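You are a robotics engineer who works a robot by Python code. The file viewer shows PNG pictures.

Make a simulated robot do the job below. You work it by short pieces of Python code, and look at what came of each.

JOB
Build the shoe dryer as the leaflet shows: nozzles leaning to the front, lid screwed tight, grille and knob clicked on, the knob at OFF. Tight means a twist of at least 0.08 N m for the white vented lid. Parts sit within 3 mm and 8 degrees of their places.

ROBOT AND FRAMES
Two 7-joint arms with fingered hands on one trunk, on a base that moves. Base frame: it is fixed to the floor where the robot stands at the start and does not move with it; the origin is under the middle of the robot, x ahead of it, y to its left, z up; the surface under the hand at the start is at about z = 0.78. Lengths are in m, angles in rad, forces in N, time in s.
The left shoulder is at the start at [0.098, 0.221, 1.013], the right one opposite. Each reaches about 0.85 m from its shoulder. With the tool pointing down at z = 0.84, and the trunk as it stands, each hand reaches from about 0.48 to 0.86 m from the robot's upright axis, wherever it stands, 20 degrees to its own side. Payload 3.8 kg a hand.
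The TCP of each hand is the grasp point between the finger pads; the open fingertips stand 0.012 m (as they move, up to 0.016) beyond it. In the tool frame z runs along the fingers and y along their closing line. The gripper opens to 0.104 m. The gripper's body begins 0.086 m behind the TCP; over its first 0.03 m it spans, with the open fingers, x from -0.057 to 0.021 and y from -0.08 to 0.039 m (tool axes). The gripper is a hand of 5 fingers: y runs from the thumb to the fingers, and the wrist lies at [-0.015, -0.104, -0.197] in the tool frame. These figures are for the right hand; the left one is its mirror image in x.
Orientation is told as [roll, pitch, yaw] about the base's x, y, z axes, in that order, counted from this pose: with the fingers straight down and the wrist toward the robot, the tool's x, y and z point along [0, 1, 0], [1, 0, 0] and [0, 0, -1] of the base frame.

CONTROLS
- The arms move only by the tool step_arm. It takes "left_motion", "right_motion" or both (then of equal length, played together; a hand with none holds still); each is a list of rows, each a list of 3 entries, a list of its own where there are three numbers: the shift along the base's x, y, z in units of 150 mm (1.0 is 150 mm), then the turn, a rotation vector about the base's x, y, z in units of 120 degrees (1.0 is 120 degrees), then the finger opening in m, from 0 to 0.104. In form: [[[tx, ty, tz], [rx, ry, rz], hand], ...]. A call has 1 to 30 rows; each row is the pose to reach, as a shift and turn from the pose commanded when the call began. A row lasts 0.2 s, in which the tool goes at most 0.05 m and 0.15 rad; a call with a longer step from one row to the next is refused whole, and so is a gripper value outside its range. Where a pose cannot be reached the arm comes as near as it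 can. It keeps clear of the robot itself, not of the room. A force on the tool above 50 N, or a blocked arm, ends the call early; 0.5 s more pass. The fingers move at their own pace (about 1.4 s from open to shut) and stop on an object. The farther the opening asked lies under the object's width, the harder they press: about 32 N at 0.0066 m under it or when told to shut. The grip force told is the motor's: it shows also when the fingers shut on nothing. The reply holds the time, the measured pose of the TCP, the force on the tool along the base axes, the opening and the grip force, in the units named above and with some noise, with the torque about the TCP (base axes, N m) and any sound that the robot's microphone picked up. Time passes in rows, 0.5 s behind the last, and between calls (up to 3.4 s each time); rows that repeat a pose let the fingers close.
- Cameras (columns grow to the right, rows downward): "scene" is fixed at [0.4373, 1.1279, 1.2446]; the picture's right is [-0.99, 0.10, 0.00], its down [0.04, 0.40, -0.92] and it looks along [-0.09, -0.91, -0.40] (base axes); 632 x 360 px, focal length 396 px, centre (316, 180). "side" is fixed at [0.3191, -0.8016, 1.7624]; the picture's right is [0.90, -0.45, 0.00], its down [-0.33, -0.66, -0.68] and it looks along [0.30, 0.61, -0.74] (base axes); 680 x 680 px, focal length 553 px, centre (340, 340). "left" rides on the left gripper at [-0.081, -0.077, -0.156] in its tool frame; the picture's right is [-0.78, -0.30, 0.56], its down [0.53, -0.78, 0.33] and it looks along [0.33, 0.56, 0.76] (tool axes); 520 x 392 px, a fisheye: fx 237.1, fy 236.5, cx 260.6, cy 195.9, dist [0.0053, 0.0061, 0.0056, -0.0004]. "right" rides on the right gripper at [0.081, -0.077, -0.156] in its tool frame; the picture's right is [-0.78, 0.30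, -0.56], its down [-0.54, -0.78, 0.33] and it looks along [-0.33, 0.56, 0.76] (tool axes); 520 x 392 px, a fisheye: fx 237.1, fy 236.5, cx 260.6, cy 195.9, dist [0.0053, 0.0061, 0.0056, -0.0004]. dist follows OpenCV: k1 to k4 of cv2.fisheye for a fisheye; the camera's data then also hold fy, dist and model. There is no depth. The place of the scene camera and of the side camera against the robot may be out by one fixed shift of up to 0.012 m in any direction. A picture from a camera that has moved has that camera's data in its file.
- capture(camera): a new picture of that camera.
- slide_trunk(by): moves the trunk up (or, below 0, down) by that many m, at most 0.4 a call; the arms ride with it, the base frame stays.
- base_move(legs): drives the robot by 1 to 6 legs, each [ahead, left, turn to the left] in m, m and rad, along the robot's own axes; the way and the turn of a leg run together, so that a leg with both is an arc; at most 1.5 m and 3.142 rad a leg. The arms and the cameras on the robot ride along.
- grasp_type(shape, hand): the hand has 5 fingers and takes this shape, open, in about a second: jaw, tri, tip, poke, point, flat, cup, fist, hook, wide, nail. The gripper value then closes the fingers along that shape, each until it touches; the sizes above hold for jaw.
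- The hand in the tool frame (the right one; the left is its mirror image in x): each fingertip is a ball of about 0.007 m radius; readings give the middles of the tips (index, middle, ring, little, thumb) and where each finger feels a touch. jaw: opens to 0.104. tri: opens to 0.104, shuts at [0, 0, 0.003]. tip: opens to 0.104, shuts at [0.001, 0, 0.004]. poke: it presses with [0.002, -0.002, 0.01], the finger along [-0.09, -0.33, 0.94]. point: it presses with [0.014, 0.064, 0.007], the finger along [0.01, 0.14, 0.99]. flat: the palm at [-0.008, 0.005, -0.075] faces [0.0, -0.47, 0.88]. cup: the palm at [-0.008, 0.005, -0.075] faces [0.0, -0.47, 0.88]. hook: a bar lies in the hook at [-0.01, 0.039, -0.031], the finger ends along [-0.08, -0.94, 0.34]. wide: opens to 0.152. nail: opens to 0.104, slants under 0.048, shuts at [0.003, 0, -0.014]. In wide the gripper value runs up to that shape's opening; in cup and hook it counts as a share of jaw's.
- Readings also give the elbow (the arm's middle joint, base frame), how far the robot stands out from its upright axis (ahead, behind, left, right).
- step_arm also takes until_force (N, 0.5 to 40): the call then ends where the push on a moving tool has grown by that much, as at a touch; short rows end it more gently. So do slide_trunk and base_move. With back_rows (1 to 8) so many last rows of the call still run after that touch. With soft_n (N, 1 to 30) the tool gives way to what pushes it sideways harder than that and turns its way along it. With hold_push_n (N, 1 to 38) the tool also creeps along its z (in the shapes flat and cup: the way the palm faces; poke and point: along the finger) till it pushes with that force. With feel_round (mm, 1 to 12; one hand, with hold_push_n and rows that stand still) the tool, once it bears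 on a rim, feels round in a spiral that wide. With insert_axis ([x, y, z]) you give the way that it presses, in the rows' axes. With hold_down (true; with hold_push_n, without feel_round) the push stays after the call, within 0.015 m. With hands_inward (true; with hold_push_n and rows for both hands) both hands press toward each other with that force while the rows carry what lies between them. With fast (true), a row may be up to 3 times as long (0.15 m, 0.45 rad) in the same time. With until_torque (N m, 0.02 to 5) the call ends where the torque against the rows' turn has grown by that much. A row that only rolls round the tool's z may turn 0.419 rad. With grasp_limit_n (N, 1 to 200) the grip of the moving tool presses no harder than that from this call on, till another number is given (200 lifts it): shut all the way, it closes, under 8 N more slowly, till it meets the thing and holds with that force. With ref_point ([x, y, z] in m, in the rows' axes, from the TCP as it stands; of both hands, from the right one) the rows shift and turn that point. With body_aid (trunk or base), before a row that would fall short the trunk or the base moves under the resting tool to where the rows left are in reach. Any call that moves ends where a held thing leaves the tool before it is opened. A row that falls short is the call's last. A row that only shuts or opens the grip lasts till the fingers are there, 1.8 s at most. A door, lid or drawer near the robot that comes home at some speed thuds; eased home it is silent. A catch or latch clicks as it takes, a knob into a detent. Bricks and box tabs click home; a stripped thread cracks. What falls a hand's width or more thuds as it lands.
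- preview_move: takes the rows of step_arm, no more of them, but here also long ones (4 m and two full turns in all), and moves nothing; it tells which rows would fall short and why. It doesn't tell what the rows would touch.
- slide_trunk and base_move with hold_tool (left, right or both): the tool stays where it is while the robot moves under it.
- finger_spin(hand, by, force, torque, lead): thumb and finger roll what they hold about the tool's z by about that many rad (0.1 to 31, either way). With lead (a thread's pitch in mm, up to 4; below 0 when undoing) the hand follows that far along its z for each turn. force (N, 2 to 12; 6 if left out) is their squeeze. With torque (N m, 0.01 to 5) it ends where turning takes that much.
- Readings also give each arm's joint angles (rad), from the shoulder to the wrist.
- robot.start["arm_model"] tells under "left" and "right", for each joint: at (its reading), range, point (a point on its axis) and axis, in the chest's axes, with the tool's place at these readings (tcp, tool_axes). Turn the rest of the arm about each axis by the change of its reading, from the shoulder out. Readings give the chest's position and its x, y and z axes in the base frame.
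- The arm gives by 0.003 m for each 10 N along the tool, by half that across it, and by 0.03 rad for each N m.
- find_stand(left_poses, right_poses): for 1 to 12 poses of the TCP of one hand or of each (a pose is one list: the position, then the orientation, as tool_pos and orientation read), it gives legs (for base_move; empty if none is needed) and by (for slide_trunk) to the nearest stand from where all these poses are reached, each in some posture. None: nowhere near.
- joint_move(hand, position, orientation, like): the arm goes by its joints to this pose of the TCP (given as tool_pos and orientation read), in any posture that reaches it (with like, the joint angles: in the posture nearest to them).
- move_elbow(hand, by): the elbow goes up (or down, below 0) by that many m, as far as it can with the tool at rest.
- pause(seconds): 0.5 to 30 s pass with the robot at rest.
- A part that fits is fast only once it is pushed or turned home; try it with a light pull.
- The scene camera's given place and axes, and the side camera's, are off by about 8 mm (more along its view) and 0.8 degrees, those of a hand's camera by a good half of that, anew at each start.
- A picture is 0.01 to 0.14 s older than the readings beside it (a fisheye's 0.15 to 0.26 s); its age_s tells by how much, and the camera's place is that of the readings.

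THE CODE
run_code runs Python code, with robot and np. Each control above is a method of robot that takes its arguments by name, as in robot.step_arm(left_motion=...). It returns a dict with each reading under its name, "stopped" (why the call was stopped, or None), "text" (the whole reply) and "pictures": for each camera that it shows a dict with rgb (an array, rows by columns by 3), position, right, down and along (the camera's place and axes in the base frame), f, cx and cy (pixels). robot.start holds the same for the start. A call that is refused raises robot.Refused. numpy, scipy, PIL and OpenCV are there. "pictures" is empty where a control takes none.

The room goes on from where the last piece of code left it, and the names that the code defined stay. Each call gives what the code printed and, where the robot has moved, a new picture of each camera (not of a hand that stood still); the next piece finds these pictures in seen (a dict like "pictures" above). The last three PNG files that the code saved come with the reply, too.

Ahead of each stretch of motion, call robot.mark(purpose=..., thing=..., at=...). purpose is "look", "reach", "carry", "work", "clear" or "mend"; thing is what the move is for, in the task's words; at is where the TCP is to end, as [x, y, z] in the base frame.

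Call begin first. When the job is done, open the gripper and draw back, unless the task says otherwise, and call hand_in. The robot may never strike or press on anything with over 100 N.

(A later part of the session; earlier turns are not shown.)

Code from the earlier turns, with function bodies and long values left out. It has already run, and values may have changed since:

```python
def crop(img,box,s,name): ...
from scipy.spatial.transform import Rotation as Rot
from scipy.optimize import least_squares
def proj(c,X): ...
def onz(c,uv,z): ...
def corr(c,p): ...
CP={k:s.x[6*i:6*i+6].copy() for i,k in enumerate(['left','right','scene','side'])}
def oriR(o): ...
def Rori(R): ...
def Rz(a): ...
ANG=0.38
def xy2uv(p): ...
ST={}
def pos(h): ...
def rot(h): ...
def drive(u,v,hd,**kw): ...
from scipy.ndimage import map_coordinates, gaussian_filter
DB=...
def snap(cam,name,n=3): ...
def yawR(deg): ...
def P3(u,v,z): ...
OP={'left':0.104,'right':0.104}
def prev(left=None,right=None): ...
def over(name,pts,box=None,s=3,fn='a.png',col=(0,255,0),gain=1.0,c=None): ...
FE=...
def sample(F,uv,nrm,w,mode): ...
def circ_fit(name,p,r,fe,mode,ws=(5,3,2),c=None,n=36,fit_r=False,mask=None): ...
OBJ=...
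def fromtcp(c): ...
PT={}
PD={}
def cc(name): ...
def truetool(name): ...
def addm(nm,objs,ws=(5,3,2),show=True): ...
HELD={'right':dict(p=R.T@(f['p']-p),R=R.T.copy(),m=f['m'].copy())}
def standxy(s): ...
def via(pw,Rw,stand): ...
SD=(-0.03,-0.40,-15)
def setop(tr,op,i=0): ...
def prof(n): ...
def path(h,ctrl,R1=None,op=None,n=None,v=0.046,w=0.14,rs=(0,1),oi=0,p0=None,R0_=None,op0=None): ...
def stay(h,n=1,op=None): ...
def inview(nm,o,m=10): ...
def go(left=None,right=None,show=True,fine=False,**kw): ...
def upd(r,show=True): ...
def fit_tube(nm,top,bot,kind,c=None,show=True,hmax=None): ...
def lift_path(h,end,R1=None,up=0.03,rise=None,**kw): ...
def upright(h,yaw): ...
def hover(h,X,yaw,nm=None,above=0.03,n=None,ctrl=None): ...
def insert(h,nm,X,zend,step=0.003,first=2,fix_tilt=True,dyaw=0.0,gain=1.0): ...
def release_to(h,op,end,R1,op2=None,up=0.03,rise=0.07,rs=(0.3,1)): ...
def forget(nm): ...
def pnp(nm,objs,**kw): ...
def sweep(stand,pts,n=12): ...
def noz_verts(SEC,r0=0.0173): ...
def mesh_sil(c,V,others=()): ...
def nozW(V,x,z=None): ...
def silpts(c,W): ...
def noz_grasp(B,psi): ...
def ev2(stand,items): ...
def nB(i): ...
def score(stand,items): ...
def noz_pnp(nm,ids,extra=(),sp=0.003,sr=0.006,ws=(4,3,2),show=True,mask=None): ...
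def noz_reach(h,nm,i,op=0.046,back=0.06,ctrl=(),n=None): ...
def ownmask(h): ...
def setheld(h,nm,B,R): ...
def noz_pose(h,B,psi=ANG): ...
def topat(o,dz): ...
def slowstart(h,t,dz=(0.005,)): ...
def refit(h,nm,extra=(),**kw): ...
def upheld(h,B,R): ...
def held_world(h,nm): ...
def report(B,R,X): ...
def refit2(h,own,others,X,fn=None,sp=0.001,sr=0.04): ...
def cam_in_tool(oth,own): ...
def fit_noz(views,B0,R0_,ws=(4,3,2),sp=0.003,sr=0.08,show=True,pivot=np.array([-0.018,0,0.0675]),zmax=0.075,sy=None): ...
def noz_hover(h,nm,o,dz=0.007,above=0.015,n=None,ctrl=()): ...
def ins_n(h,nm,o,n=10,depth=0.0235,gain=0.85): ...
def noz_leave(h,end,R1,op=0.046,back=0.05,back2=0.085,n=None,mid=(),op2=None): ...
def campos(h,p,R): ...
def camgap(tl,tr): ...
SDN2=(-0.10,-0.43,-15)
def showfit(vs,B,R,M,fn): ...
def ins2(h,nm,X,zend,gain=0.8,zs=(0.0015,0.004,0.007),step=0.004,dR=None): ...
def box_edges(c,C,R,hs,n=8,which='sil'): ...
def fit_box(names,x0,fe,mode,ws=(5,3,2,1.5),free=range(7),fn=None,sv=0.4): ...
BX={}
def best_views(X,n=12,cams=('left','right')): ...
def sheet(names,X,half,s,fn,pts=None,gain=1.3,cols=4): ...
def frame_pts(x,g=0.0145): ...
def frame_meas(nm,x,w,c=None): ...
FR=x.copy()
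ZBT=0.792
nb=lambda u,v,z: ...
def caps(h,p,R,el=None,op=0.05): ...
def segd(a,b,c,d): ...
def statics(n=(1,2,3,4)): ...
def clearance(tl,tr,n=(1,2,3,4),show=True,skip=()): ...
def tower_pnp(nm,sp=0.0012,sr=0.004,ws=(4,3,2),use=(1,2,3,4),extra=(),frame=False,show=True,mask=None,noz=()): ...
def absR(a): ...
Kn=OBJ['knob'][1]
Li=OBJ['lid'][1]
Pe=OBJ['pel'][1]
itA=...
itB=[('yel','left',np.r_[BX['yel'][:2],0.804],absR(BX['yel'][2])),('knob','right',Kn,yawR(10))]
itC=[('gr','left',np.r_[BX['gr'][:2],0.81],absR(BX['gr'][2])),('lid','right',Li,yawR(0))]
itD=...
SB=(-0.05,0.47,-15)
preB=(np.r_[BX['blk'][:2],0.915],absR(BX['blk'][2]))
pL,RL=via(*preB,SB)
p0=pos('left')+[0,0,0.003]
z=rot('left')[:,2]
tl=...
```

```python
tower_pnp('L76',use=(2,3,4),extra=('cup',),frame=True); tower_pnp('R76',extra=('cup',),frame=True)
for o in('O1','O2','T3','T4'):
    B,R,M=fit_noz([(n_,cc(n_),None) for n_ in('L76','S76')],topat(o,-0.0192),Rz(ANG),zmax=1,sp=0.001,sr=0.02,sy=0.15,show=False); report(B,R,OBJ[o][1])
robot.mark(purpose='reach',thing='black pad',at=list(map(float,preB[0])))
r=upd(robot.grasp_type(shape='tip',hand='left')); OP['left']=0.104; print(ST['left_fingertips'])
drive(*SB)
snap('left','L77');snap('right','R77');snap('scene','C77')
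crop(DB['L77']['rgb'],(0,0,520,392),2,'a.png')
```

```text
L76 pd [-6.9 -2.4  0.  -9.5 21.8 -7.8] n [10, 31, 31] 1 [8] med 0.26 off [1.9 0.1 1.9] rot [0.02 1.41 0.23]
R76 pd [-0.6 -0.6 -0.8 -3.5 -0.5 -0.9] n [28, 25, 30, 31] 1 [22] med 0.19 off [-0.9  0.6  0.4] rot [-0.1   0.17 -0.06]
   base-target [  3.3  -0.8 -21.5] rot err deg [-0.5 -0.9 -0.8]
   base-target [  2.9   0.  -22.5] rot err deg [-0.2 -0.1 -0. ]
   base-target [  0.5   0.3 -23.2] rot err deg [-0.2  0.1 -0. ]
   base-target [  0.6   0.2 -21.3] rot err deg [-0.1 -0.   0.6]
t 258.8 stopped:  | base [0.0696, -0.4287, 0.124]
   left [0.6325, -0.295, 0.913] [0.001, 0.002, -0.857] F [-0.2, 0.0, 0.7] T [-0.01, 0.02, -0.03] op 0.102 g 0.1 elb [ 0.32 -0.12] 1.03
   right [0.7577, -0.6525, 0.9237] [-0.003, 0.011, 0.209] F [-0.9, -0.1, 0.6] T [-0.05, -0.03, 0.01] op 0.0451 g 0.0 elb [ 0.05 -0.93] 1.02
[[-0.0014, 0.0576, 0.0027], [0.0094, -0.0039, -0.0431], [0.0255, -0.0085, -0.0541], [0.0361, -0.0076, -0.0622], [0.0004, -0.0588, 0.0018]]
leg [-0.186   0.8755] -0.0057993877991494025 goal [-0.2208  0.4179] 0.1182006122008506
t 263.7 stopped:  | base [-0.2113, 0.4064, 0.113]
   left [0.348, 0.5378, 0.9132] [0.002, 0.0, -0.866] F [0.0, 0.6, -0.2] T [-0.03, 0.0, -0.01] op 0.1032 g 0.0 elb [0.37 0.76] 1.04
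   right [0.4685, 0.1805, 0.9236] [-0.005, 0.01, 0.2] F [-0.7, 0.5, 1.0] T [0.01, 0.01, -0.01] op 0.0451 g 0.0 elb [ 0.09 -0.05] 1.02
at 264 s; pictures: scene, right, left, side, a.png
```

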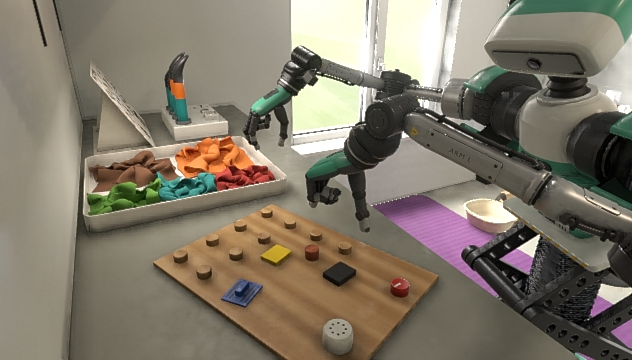

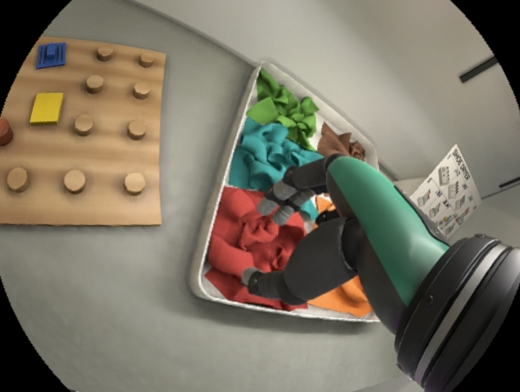

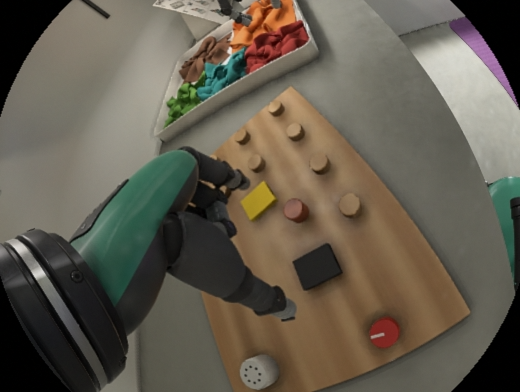

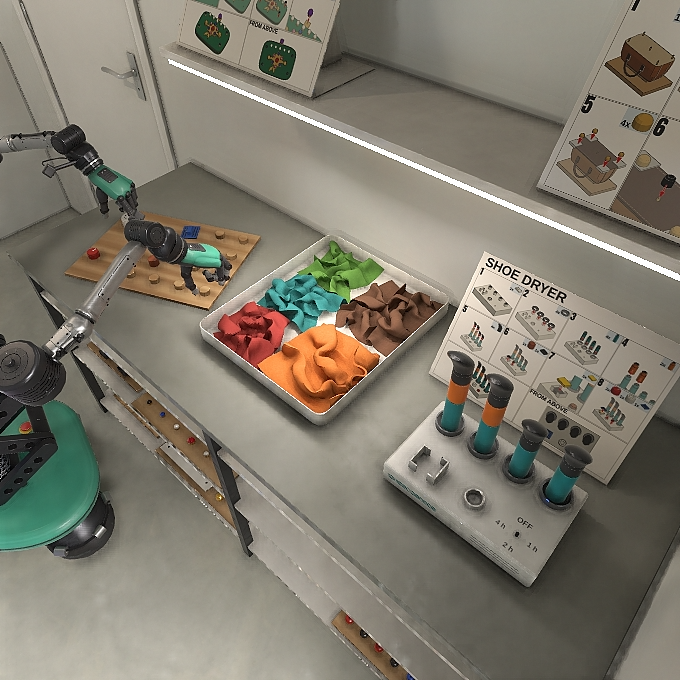

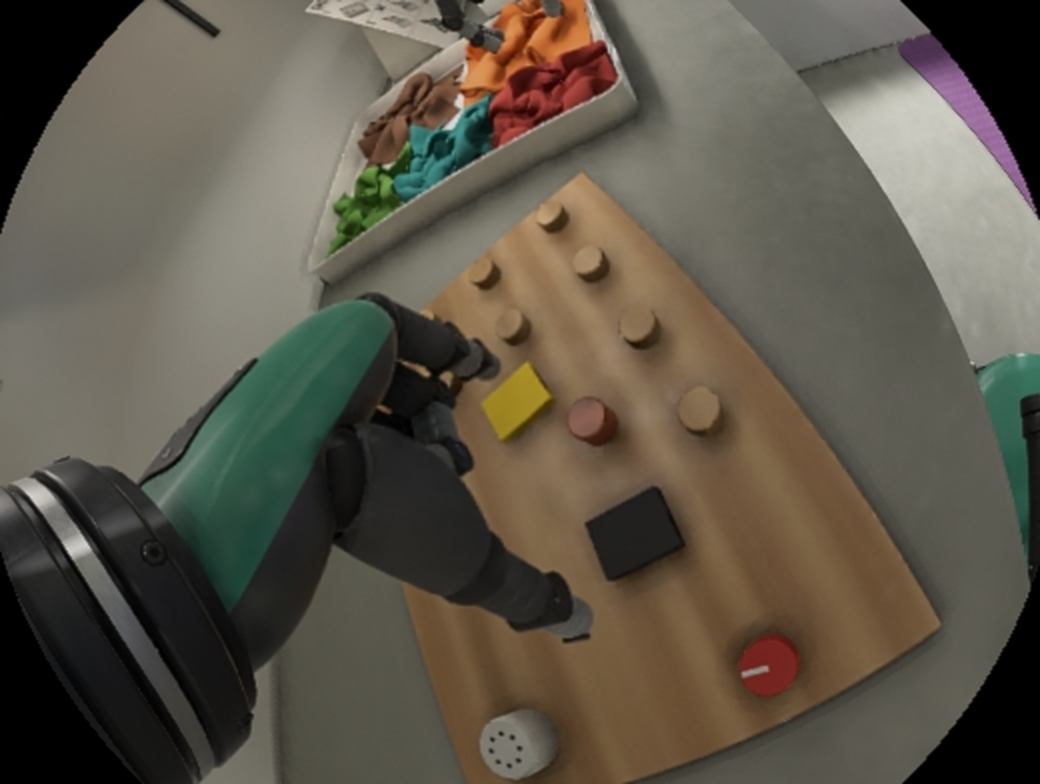

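```python
BFE={'blk':('sl','up'),'yel':('ylw','up'),'gr':('blu','up')}
def geo(x): return np.r_[x[:2],(x[5]+x[6])/2],Rz(x[2]),np.r_[x[3],x[4],(x[6]-x[5])/2]
def board_pnp(nm,circs=(),boxes=(),sp=0.002,sr=0.004,ws=(6,4,3,2),mask=None,show=True):
    forget(nm); b=fromtcp(DB[nm]); cp=CP[DB[nm]['cam']]; x=np.zeros(6)
    for w in ws:
        PD[nm]=x; c=corr(b,cp+x); Pt=[]; Ln=[]
        for o in circs:
            if inview(nm,o):
                addm(nm,[o],(w,2),show=False)
                if (nm,o) in PT: Pt.append((OBJ[o][1],PT[nm,o][0]))
        for k in boxes:
            C,R,hs=geo(BX[k]); A,uv,nr=box_edges(c,C,R,hs); d,st=sample(FE[BFE[k][0]](DB[nm]['rgb']),uv,nr,w,BFE[k][1]); ok=st>0.3*np.percentile(st,70)
            if mask is not None: ok&=mask(uv)
            Ln.append(((C+(A*hs)@R.T)[ok],(uv+d[:,None]*nr)[ok],nr[ok]))
        def f(y):
            c=corr(b,cp+y[:6]); return np.concatenate([(proj(c,X)-u)/0.35 for X,u in Pt]+[(np.sum((proj(c,X)-m)*nr,1)+y[6+i]*1000)/0.7 for i,(X,m,nr) in enumerate(Ln)]+[y[:6]/np.array([sp]*3+[sr]*3),y[6:]*1000/0.5])
        s=least_squares(f,np.r_[x,np.zeros(len(Ln))],x_scale=0.001,loss='soft_l1',f_scale=0.8); x=s.x[:6]
    PD[nm]=x; p,R=truetool(nm)
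    if show: print(nm,'pd',np.round(x*1000,1),'pts',[round(float(np.linalg.norm(proj(cc(nm),X)-u)),2) for X,u in Pt],'n',[len(l[0]) for l in Ln],'off',np.round((p-DB[nm]['tcp'])*1000,1),'rot',np.round(np.degrees(Rot.from_matrix(R@DB[nm]['R'].T).as_rotvec()),2))
    return [l[1] for l in Ln]
M=board_pnp('L77',('pel','knob','lid'),('blk','yel'))
def to_reading(nm,X,Rt=None):
    p,R=truetool(nm); g=np.array(X)-(p-DB[nm]['tcp']); return g if Rt is None else (g,DB[nm]['R']@R.T@Rt)
gB,RB=to_reading('L77',np.r_[BX['blk'][:2],0.8115],absR(BX['blk'][2]))
tl=path('left',[gB+[0,0,0.04],gB],RB,0.058,n=8,rs=(0,0.7))
robot.mark(purpose='reach',thing='black pad',at=list(map(float,gB-[0,0,0.009])))
go(tl)
snap('left','L78');snap('scene','C78'); print(ST['left_fingertips'])
M=board_pnp('L78',('pel','knob'),('yel',))
p,R=truetool('L78'); print(p,np.degrees(Rori(R)),BX['blk'][:2])
tips=p+np.array(ST['left_fingertips'])[[0,4]]@R.T
over('L78',[box_edges(cc('L78'),*geo(BX['blk']))[1],tips],(180,120,420,330),4,'a.png',gain=1.5)
u0=proj(cc('C78'),p); over('C78',[tips],(u0[0]-50,u0[1]-50,u0[0]+50,u0[1]+30),9,'b.png')
```

```text
L77 pd [-0.1 -3.4  1.6 -6.5  3.7  0.7] pts [0.67, 0.14, 0.55] n [36, 36] off [ 0.6 -2.5 -0.6] rot [0.3  0.29 0.11]
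t 265.6 stopped:  | base [-0.2111, 0.406, 0.115]
   left [0.3417, 0.5511, 0.812] [-0.001, -0.01, -0.866] F [-0.8, -0.3, 0.1] T [0.0, 0.0, 0.01] op 0.058 g 0.1 elb [0.36 0.79] 1.0
   right [0.4684, 0.1797, 0.9234] [-0.004, 0.01, 0.2] F [0.2, 0.1, 0.4] T [0.01, 0.03, -0.01] op 0.0451 g 0.0 elb [ 0.09 -0.05] 1.02
   err left [ 2.1 -0.4 -0.1] [-0.17 -0.04 -0.13]
[[0.0, 0.0361, 0.0036], [0.0092, -0.005, -0.0464], [0.0254, -0.0067, -0.0547], [0.0364, -0.0077, -0.0609], [-0.0005, -0.0379, 0.0028]]
L78 pd [-0.4 -0.3  0.2 -1.8  2.  -1.3] pts [0.55, 0.01] n [20] off [ 0.1  0.  -0.1] rot [0.02 0.15 0.08]
[0.3418 0.5511 0.8119] [ -0.1576  -0.4568 -49.5422] [0.3402 0.549 ]
at 266 s; pictures: scene, left, side, a.png, b.png
```

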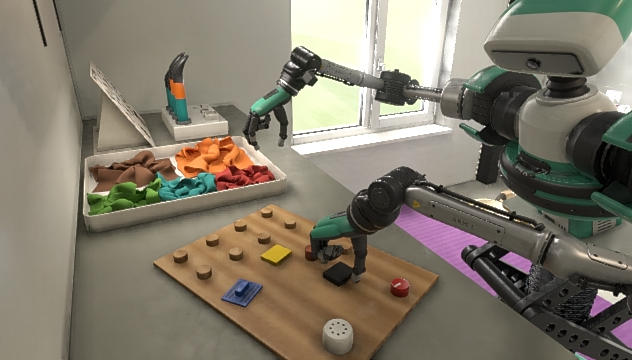

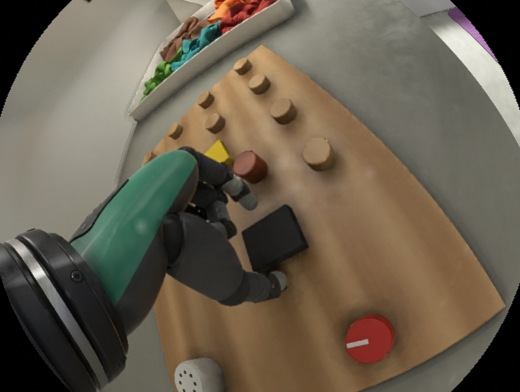

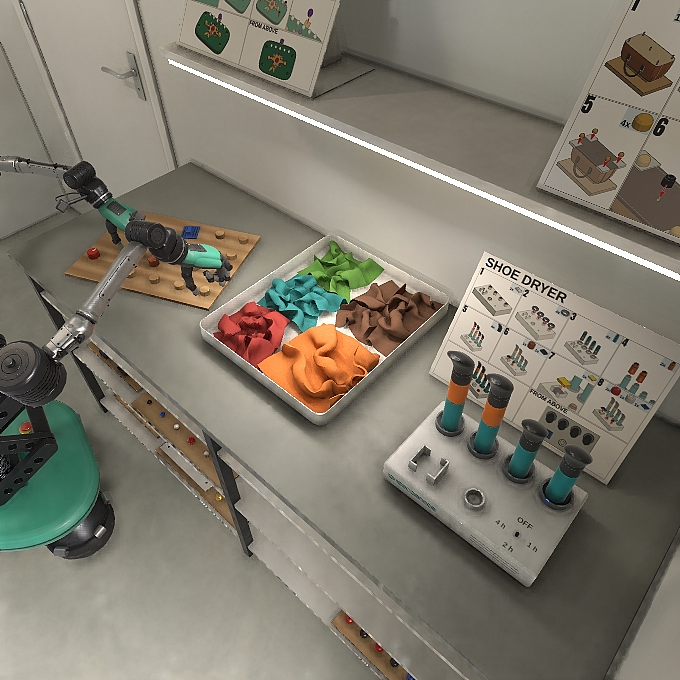

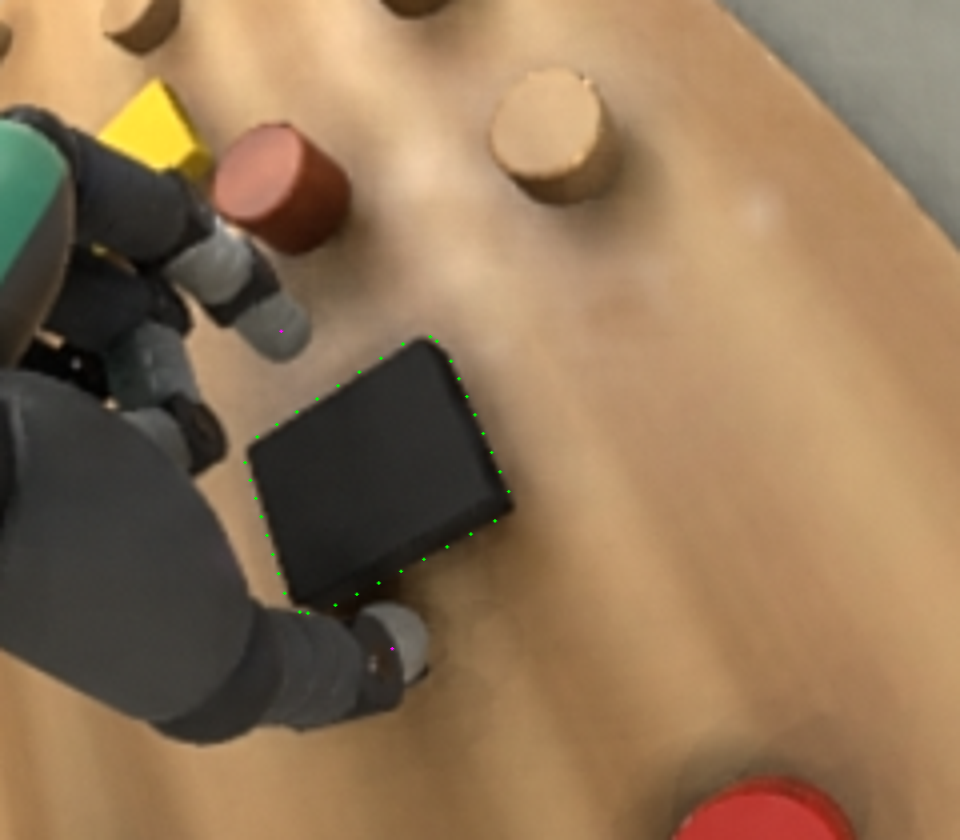

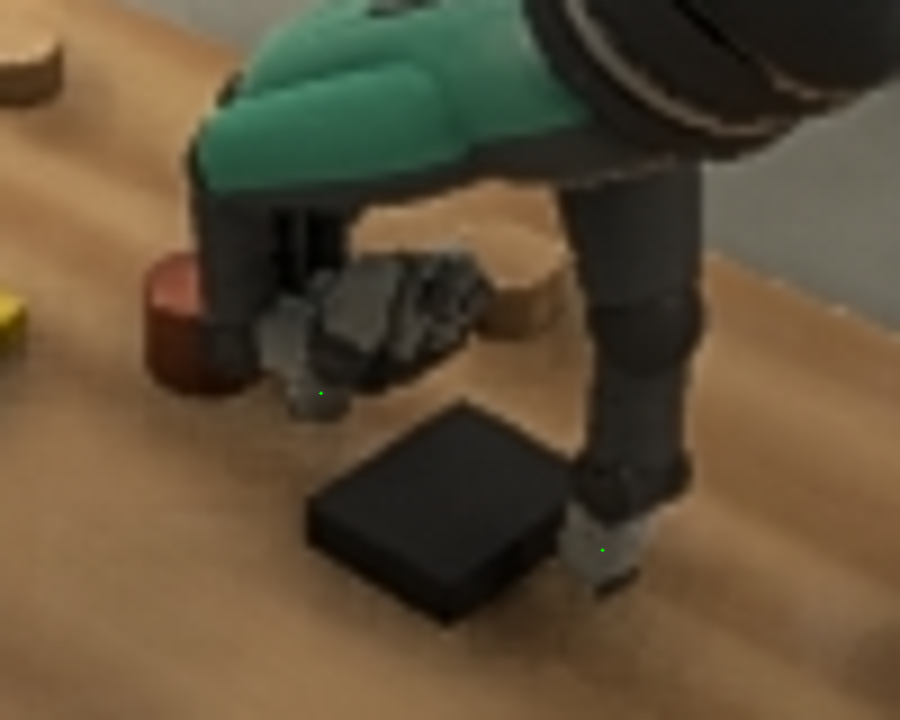

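```python
def down_pinch(h,nm,X,close,limit,gain=0.8,n=3,hold=2,**kw):
    p,R=truetool(nm); d=np.array(X)-p; d[:2]*=gain; print('move',np.round(d*1000,1))
    t=[(pos(h)+d*f,rot(h),OP[h]) for f in ([0.45,0.85,1.0] if n==3 else prof(n))]
    return go(**{h:t+setop([t[-1]]*hold,close)},fine=True,grasp_limit_n=limit,**kw)
down_pinch('left','L78',np.r_[BX['blk'][:2],0.8026],0.028,12)
snap('left','L79');snap('scene','C79'); print(ST['left_fingertips'])
board_pnp('L79',('pel','knob'),()); p,R=truetool('L79'); print(p,np.degrees(Rori(R)))
over('L79',[box_edges(cc('L79'),*geo(BX['blk']))[1]],(200,150,360,310),6,'a.png',gain=1.8)
u0=proj(cc('C79'),p); over('C79',[box_edges(cc('C79'),*geo(BX['blk']))[1]],(u0[0]-50,u0[1]-50,u0[0]+50,u0[1]+30),9,'b.png',gain=1.4)
```

```text
move [-1.2 -1.7 -9.3]
t 267.9 stopped:  | base [-0.2112, 0.406, 0.115]
   left [0.3405, 0.5496, 0.8012] [-0.001, -0.01, -0.866] F [0.37, 0.08, 0.3] T [0.02, 0.01, 0.01] op 0.0357 g 11.8 elb [0.36 0.79] 0.99
   right [0.4684, 0.1797, 0.9235] [-0.004, 0.01, 0.2] F [-0.09, 0.05, -0.05] T [0.02, 0.0, 0.01] op 0.0451 g 0.0 elb [ 0.09 -0.05] 1.02
   >> ['left_touch: [[0.0001, 0.0177, 0.0043], -, -, -, [0.0, -0.022, 0.0028]]']
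   err left [ 0.   0.2 -1.5] [0. 0. 0.]
[[0.0002, 0.023, 0.0042], [0.0087, -0.0045, -0.0544], [0.0253, -0.006, -0.0611], [0.036, -0.0078, -0.066], [0.0003, -0.0268, 0.0026]]
L79 pd [ 0.4  0.1 -0.7 -0.2  0.1 -0.2] pts [0.01, 0.02] n [] off [-0.8  0.2  0.2] rot [-0.    0.01  0.01]
[0.3397 0.5498 0.8014] [ -0.0681  -0.564  -49.6043]
at 268 s; pictures: scene, left, side, a.png, b.png
```

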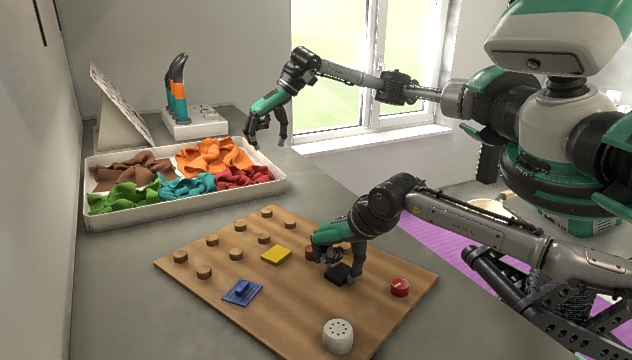

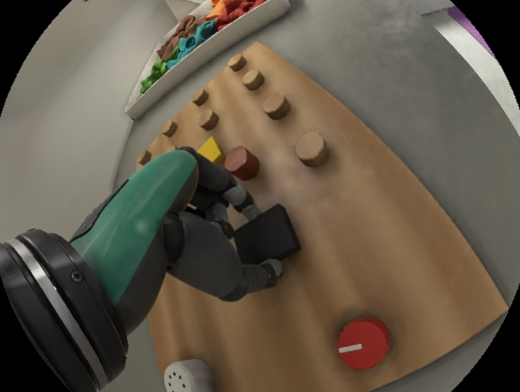

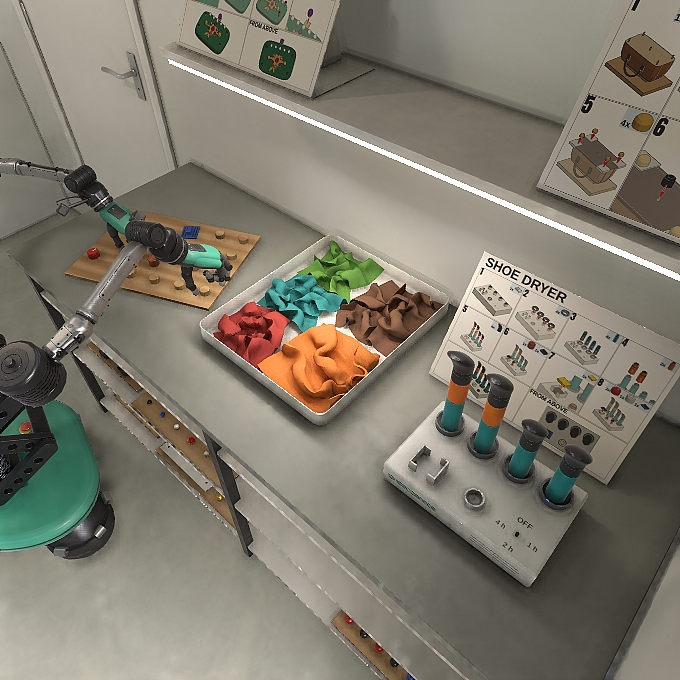

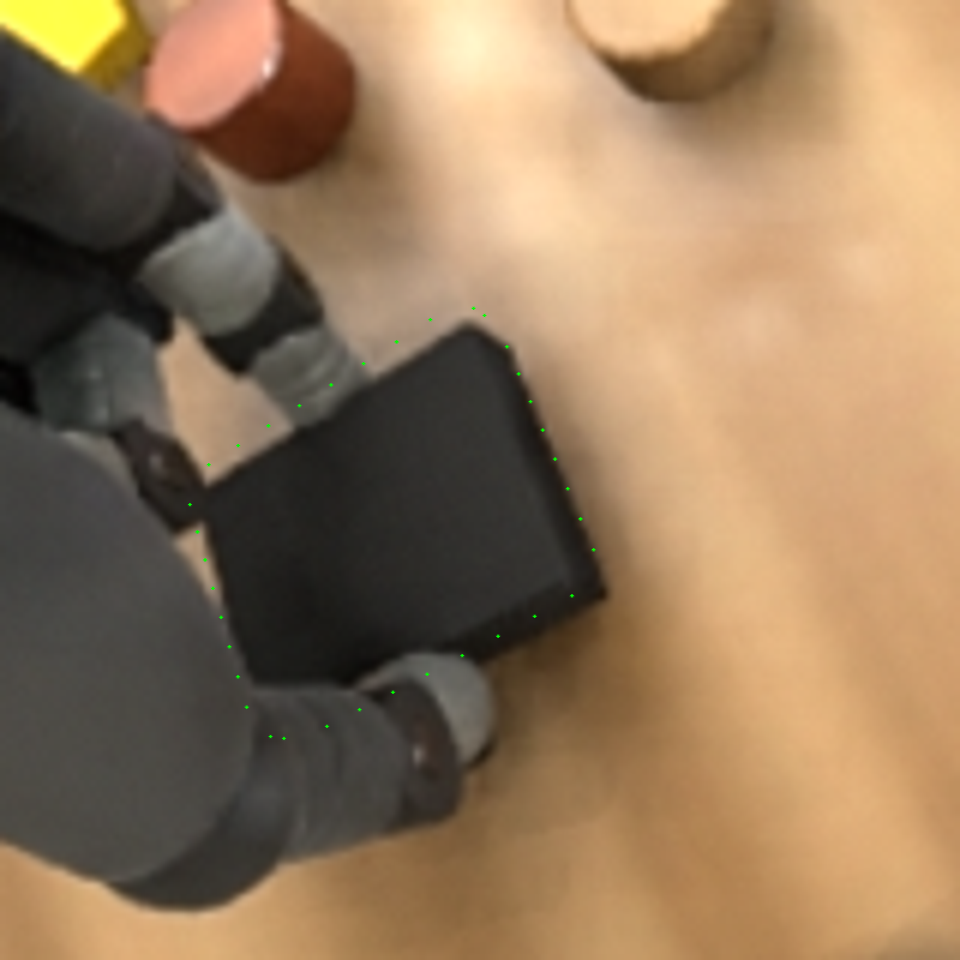

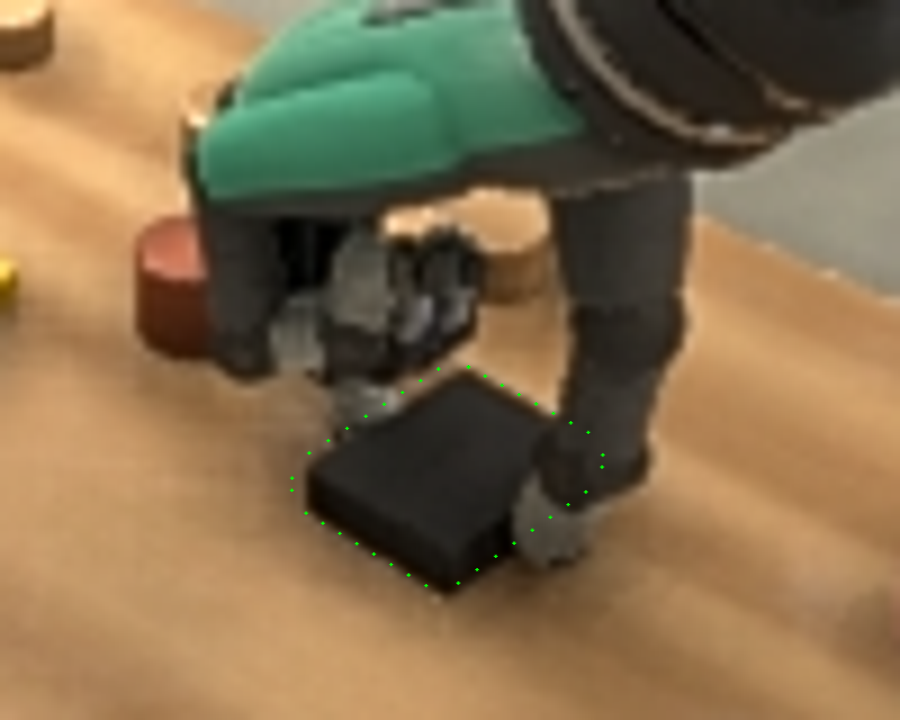

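```python
def fit_boxpose(views,C0,R0_,hs,fe,mode,ws=(5,3,2),sp=0.003,sr=(0.1,0.1,0.1),show=True,thr=None):
    x=np.zeros(6); Fs=[FE[fe](DB[v[0]]['rgb']) for v in views]; nv=len(views); own=[v[2] is not None and v[3] for v in views]; sh=np.zeros((nv,2))
    pose=lambda x:(C0+x[:3],R0_@Rot.from_rotvec(x[3:6]).as_matrix())
    for w in ws:
        D=[]
        for k,(v,F) in enumerate(zip(views,Fs)):
            A,uv,nr=box_edges(v[1],*pose(x),hs,n=10); uv=uv+sh[k]*1000; d,st=sample(F,uv,nr,w,mode); ok=st>0.3*np.percentile(st,70)
            if thr: q=uv+(d[:,None]+2.5)*nr; ok&=map_coordinates(F,[q[:,1]-.5,q[:,0]-.5],order=1,mode='nearest')>thr
            if v[2] is not None: ok&=v[2](uv)
            D.append((A[ok],(uv+d[:,None]*nr)[ok],nr[ok]))
        def f(y):
            C,R=pose(y); S=y[6:].reshape(nv,2)*1000
            return np.concatenate([np.sum((proj(v[1],C+(d[0]*hs)@R.T)+S[k]-d[1])*d[2],1)/0.6 for k,(v,d) in enumerate(zip(views,D))]+[y[:3]/sp,y[3:6]/np.array(sr),(S/np.where(own,0.05,0.5)[:,None]).ravel()])
        s=least_squares(f,np.r_[x,sh.ravel()],x_scale=0.001,loss='soft_l1',f_scale=0.5); x=s.x[:6]; sh=s.x[6:].reshape(nv,2)
    if show:
        Cv=np.linalg.inv(s.jac.T@s.jac); print('n',[len(d[0]) for d in D],'med %.2f'%(np.median(np.abs(s.fun[:-6-2*nv]))*0.6),'dC',np.round(x[:3]*1000,1),'drot',np.round(np.degrees(x[3:]),1),'sd',np.round(np.sqrt(np.diag(Cv))[:6]*[1e3,1e3,1e3,57,57,57],1))
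    return (*pose(x),[d[1] for d in D])
def padmask(uv): return ~(((uv[:,0]<284)&(uv[:,1]>257))|((uv[:,0]<242)&(uv[:,1]>226))|((uv[:,0]<263)&(uv[:,0]>246)&(uv[:,1]<224)))
C,R,hs=geo(BX['blk']); Cw,Rw,M=fit_boxpose([('L79',cc('L79'),padmask,True),('C79',cc('C79'),None,False)],C,R,hs,'sl','up',thr=8.5,sr=(0.03,0.03,0.1))
p,Rt=truetool('L79'); HELD['left']=dict(p=Rt.T@(Cw-p),R=Rt.T@Rw,ax=(Rt.T@Rw)[:,2],hs=hs,kind='blk'); print(HELD['left'])
board_pnp('R77',(),('yel','gr'))
gP,RP=to_reading('R77',np.r_[Pe[:2],0.8128],yawR(-10))
tr=stay('right',5)+path('right',[gP+[0,0,0.10],gP+[0,0,0.04],gP],RP,0.046,n=13)
wL=P3(0.47,0.555,0.925)
tl=slowstart('left',lift_path('left',wL,yawR(-15),up=0.03,rise=0.09,rs=(0.15,1)),(0.004,)); print(len(tl))
clearance(tl,tr); prev(tl,tr)
```

```text
n [7, 13] med 0.10 dC [-1.9  2.5 -0.1] drot [ 1.2 -0.  -0.1] sd [0.7 0.4 1.  1.2 1.5 1.3]
{'p': array([ 0.0001, -0.0023,  0.0045]), 'R': array([[ 0.0028,  0.9997, -0.0225],
       [ 1.    , -0.0026,  0.0094],
       [ 0.0093, -0.0225, -0.9997]]), 'ax': array([-0.0225,  0.0094, -0.9997]), 'hs': array([0.02 , 0.025, 0.005]), 'kind': 'blk'}
R77 pd [ 2.8  3.3 -0.7  4.5 -0.1  2.5] pts [] n [36, 36] off [-0.8 -3.5  1.1] rot [ 0.21 -0.21  0.03]
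14
clear arms 0.091 (14, 'knuck', 'cam') [311, 310, 300, 285, 286, 296, 283, 252, 219, 185, 151, 117, 92, 93, 90, 90, 91, 91]
clear left 0.929 (2, 'fing2', 'tower1') [929, 929, 929, 930, 945, 975, 1006, 1037, 1061, 1071, 1078, 1082, 1084, 1084, 1084, 1084, 1084, 1084]
clear right 0.526 (0, 'knuck', 'noz1+1') [525, 525, 525, 525, 525, 534, 561, 605, 652, 680, 685, 686, 686, 686, 686, 686, 686, 686]
preview 18 every row is in reach
left fingertips at the last pose, as now bent (base frame): [[0.253, 0.692, 0.921], [0.225, 0.698, 0.979], [0.22, 0.713, 0.986], [0.218, 0.724, 0.992], [0.203, 0.686, 0.923]]
right fingertips at the last pose, as now bent (base frame): [[0.414, 0.504, 0.807], [0.418, 0.486, 0.807], [0.385, 0.463, 0.867], [0.387, 0.452, 0.873], [0.356, 0.483, 0.808]]
at 268 s; pictures: scene, side
```

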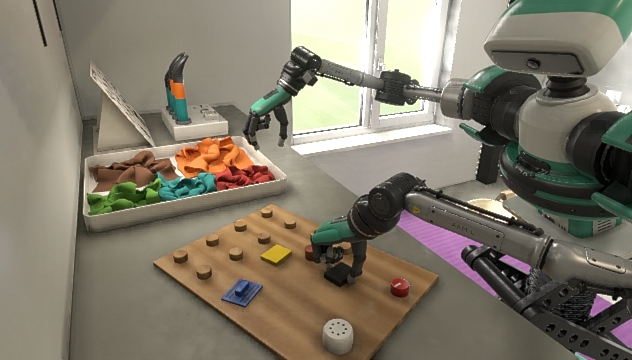

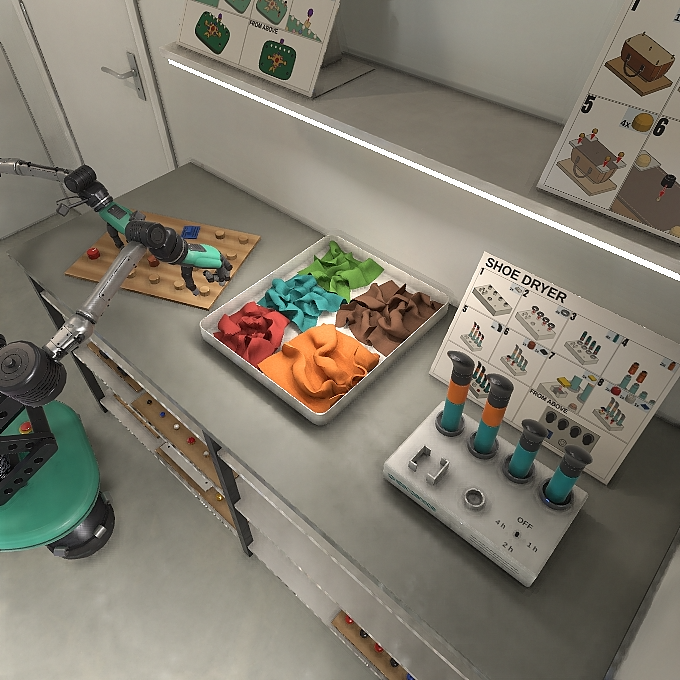

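```python
snap('right','R79'); board_pnp('R79',(),('yel','gr'),sp=0.0015)
gP,RP=to_reading('R79',np.r_[Pe[:2],0.8130],yawR(-10)); gP[1]-=0.0005
tr=stay('right',4)+path('right',[gP+[0,0,0.10],gP+[0,0,0.04],gP],RP,0.046,n=14)
robot.mark(purpose='reach',thing='brown pellet',at=list(map(float,gP)))
go(tl,tr+setop([tr[-1]]*2,0.010),grasp_limit_n=12)
snap('left','L80');snap('right','R80');snap('scene','C80'); print(ST['right_fingertips'])
crop(DB['R80']['rgb']*1.0,(100,100,380,340),3.5,'a.png'); crop(DB['L80']['rgb'],(160,130,400,330),4,'b.png')
```

```text
R79 pd [ 1.7  2.4 -0.3  5.2 -0.2  1.7] pts [] n [36, 36] off [-0.3 -2.   0.5] rot [ 0.2  -0.22  0.09]
t 273.3 stopped:  | base [-0.2112, 0.406, 0.115]
   left [0.2323, 0.6877, 0.9252] [-0.001, 0.005, 0.118] F [0.01, -0.01, -0.02] T [-0.01, -0.02, -0.01] op 0.0349 g 11.9 elb [0.26 0.89] 1.04
   right [0.3877, 0.4875, 0.8109] [-0.004, 0.01, 0.2] F [0.16, -0.02, 0.19] T [0.01, -0.01, -0.03] op 0.0202 g 11.7 elb [0.23 0.06] 0.99
   >> ['left_touch: [[0.0, 0.0178, 0.0041], -, -, -, [-0.0001, -0.0221, 0.0025]]', 'right_touch: [[0.007, 0.0108, 0.0041], [-0.0055, 0.0111, 0.004], -, -, [-0.0003, -0.014, 0.0026]]']
   err left [ 1.7 -2.   0.2] [-0.09  0.28 -0.01]
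   err right [ 1.8 -0.1 -1.6] [-0.14  0.29 -0.22]
[[0.0084, 0.0148, 0.0047], [-0.0079, 0.0152, 0.0036], [-0.0256, -0.0069, -0.0624], [-0.0357, -0.0073, -0.0677], [0.0003, -0.0194, 0.0023]]
at 273 s; pictures: scene, right, left, side, a.png, b.png
```

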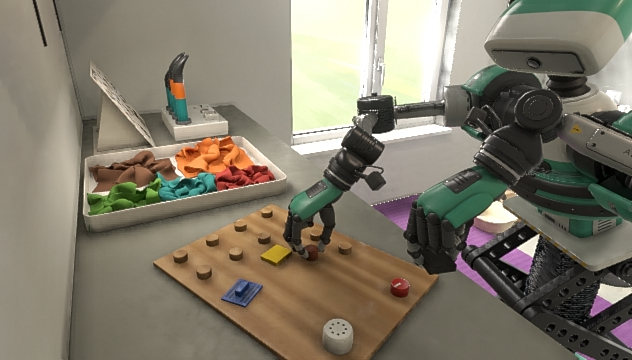

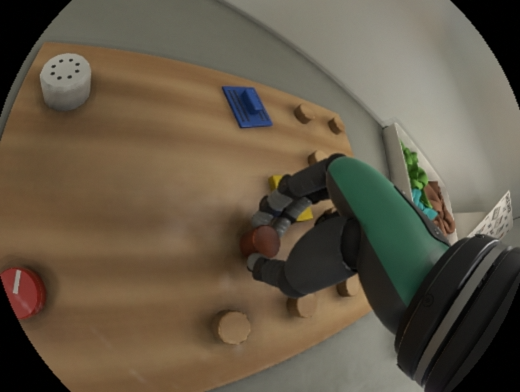

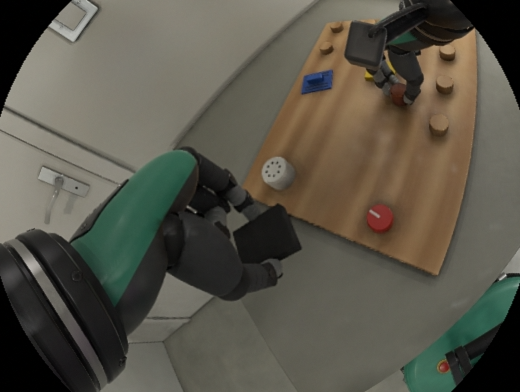

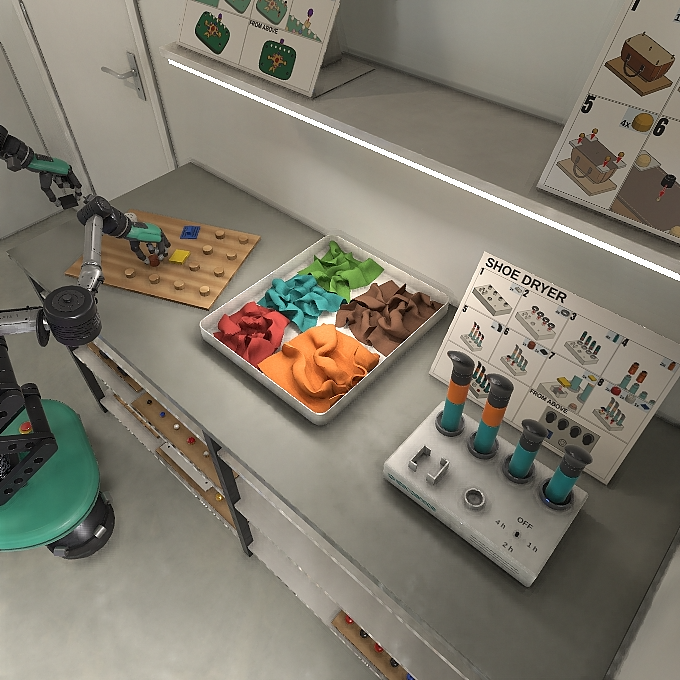

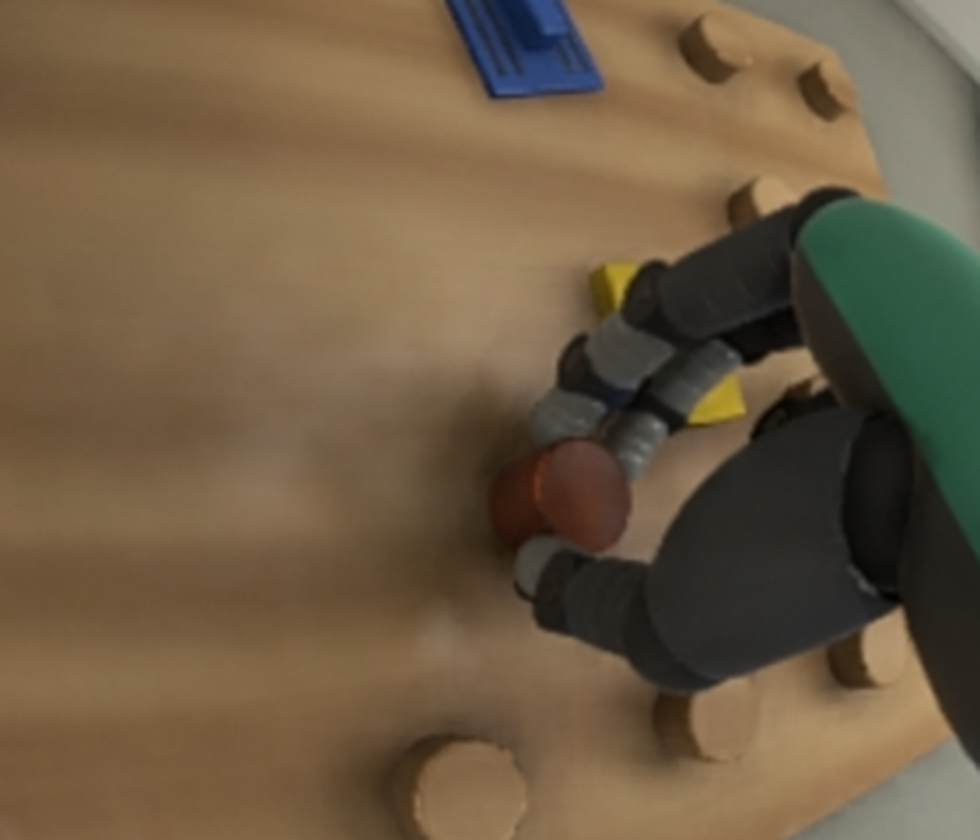

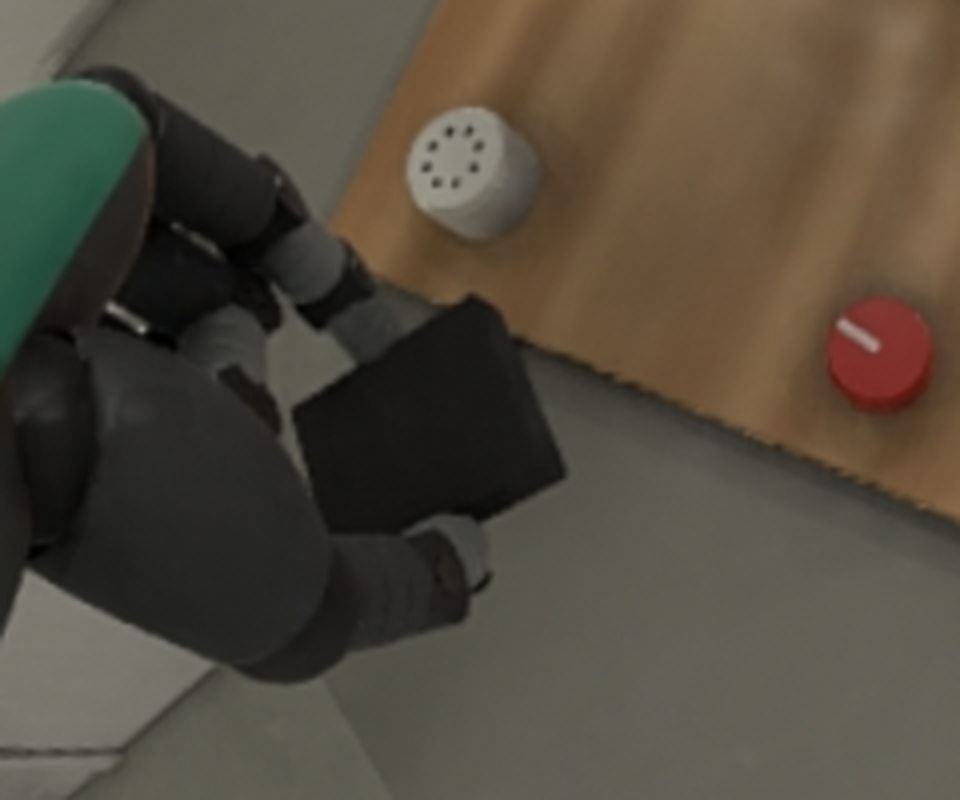

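```python
board_pnp('R80',('lid',),('gr',),sp=0.0012); p,Rt=truetool('R80'); print(p)
f=circ_fit('R80',np.r_[(p+Rt@[0.0006,-0.0007,0])[:2],0.812],0.012,'Rr','down',ws=(3,2),fit_r=True); print(f['p'],f['r'],Rt.T@(f['p']-p))
HELD['right']=dict(p=np.array([0.0006,-0.0007,p[2]-ZBT]),ax=Rt.T@[0,0,1.],kind='pel'); print(HELD['right'])
SDF=(-0.07,-0.43,-15)
def sweep_clear(stand,hl,hr,n=16):
    a=np.array(ST['robot x, y, heading']); b=standxy(stand); dth=b[2]-a[2]; d=Rz(-a[2])@np.r_[b[:2]-a[:2],0]; l=Rz(-dth/2)@d*((dth/2)/np.sin(dth/2) if abs(dth)>1e-6 else 1); S=statics(); out=[]
    for t in np.linspace(0,1,n*3):
        th=dth*t; k=t*(np.sin(th/2)/(th/2) if abs(th)>1e-9 else 1); o=np.r_[a[:2],0]+Rz(a[2]+th/2)@l*k
        for h,(p,R,op) in(('left',hl),('right',hr)):
            q=o+Rz(th)@(p-np.r_[a[:2],0])
            if xy2uv(q)[1]<-0.4: out.append(min((segd(x[0],x[1],y[0],y[1])-x[2]-y[2],round(t,2),h,i,j) for i,x in caps(h,q,Rz(th)@R,None,op).items() for j,y in S.items()))
    m=min(out); print('sweep clearance',m); return m[0]
pre=(P3(0.47,xy2uv(OBJ['cup'][1])[1],0.915),yawR(-10)); cR=via(*pre,SDF); print(xy2uv(cR[0]))
tr=slowstart('right',lift_path('right',cR[0],cR[1],up=0.03,rise=0.09,rs=(0.15,1)),(0.004,)); clearance(None,tr); r=prev(None,tr)
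if sweep_clear(SDF,(pos('left'),rot('left'),0.036),(cR[0],cR[1],0.02))>0.03 and 'every row' in r['text']:
    robot.mark(purpose='carry',thing='brown pellet',at=list(map(float,pre[0])))
    go(None,tr); drive(*SDF)
    snap('left','L81');snap('right','R81');snap('side','S81')
```

```text
R80 pd [ 0.   0.3 -0.2  1.4  2.3 -2.9] pts [0.14] n [36] off [ 0.1 -0.4  0.4] rot [-0.15 -0.11  0.13]
[0.3878 0.4871 0.8113]
[0.3876 0.4861 0.812 ] 0.013408149604371231 [-0.0009 -0.0004 -0.0007]
{'p': array([ 0.0006, -0.0007,  0.0193]), 'ax': array([-0.007 , -0.0086, -0.9999]), 'kind': 'pel'}
[0.4935 0.1502]
clear arms 0.09 (1, 'knuck', 'cam') [90, 89, 94, 105, 135, 170, 193, 204, 207]
clear left 1.082 (0, 'cam', 'noz1+1') [1081, 1081, 1081, 1081, 1081, 1081, 1081, 1081, 1081]
clear right 0.683 (8, 'knuck', 'noz1+1') [706, 706, 706, 706, 706, 706, 697, 685, 682]
preview 9 every row is in reach
right fingertips at the last pose, as now bent (base frame): [[0.415, 0.334, 0.911], [0.419, 0.318, 0.911], [0.4, 0.296, 0.976], [0.402, 0.285, 0.981], [0.383, 0.318, 0.912]]
sweep clearance (np.float64(0.0548953790072461), np.float64(1.0), 'right', 'fing2', 'noz3+1')
t 275.4 stopped:  | base [-0.2112, 0.406, 0.115]
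   left [0.2323, 0.6876, 0.9253] [-0.001, 0.005, 0.118] F [0.5, -0.4, 0.2] T [0.03, 0.0, 0.0] op 0.0349 g 12.1 elb [0.26 0.89] 1.04
   right [0.403, 0.3212, 0.9141] [0.005, -0.003, 0.209] F [-0.2, -0.8, 0.4] T [-0.01, 0.02, -0.01] op 0.0203 g 12.0 elb [ 0.13 -0.03] 1.02
   >> ['left_touch: [[-0.0005, 0.0183, 0.0033], -, -, -, [0.0007, -0.0228, 0.0022]]', 'right_touch: [[0.0071, 0.0104, 0.0043], [-0.005, 0.0122, 0.0046], -, -, [-0.0002, -0.0143, 0.0023]]']
   err right [ 0.4 -1.3 -0.9] [ 0.32 -0.11  0.39]
leg [ 0.2069 -0.8612] 0.0032006122008505916 goal [ 0.0945 -0.4253] 0.1182006122008506
t 280.1 stopped:  | base [0.0965, -0.4041, 0.127]
   left [0.5435, -0.1164, 0.9251] [-0.003, 0.004, 0.133] F [0.0, -0.3, -0.1] T [-0.04, -0.03, -0.03] op 0.0349 g 12.1 elb [0.25 0.03] 1.04
   right [0.7176, -0.4802, 0.9141] [0.004, -0.004, 0.222] F [-0.1, 0.1, 0.4] T [-0.05, -0.01, -0.02] op 0.0187 g 11.9 elb [ 0.13 -0.9 ] 1.02
   >> ['left_touch: [[-0.0002, 0.0181, 0.0034], -, -, -, [-0.0001, -0.0217, 0.0032]]', 'right_touch: [[0.0066, 0.0112, 0.0034], [-0.0079, 0.012, 0.0041], -, -, [-0.0014, -0.0145, 0.0032]]']
at 280 s; pictures: scene, right, left, side
```

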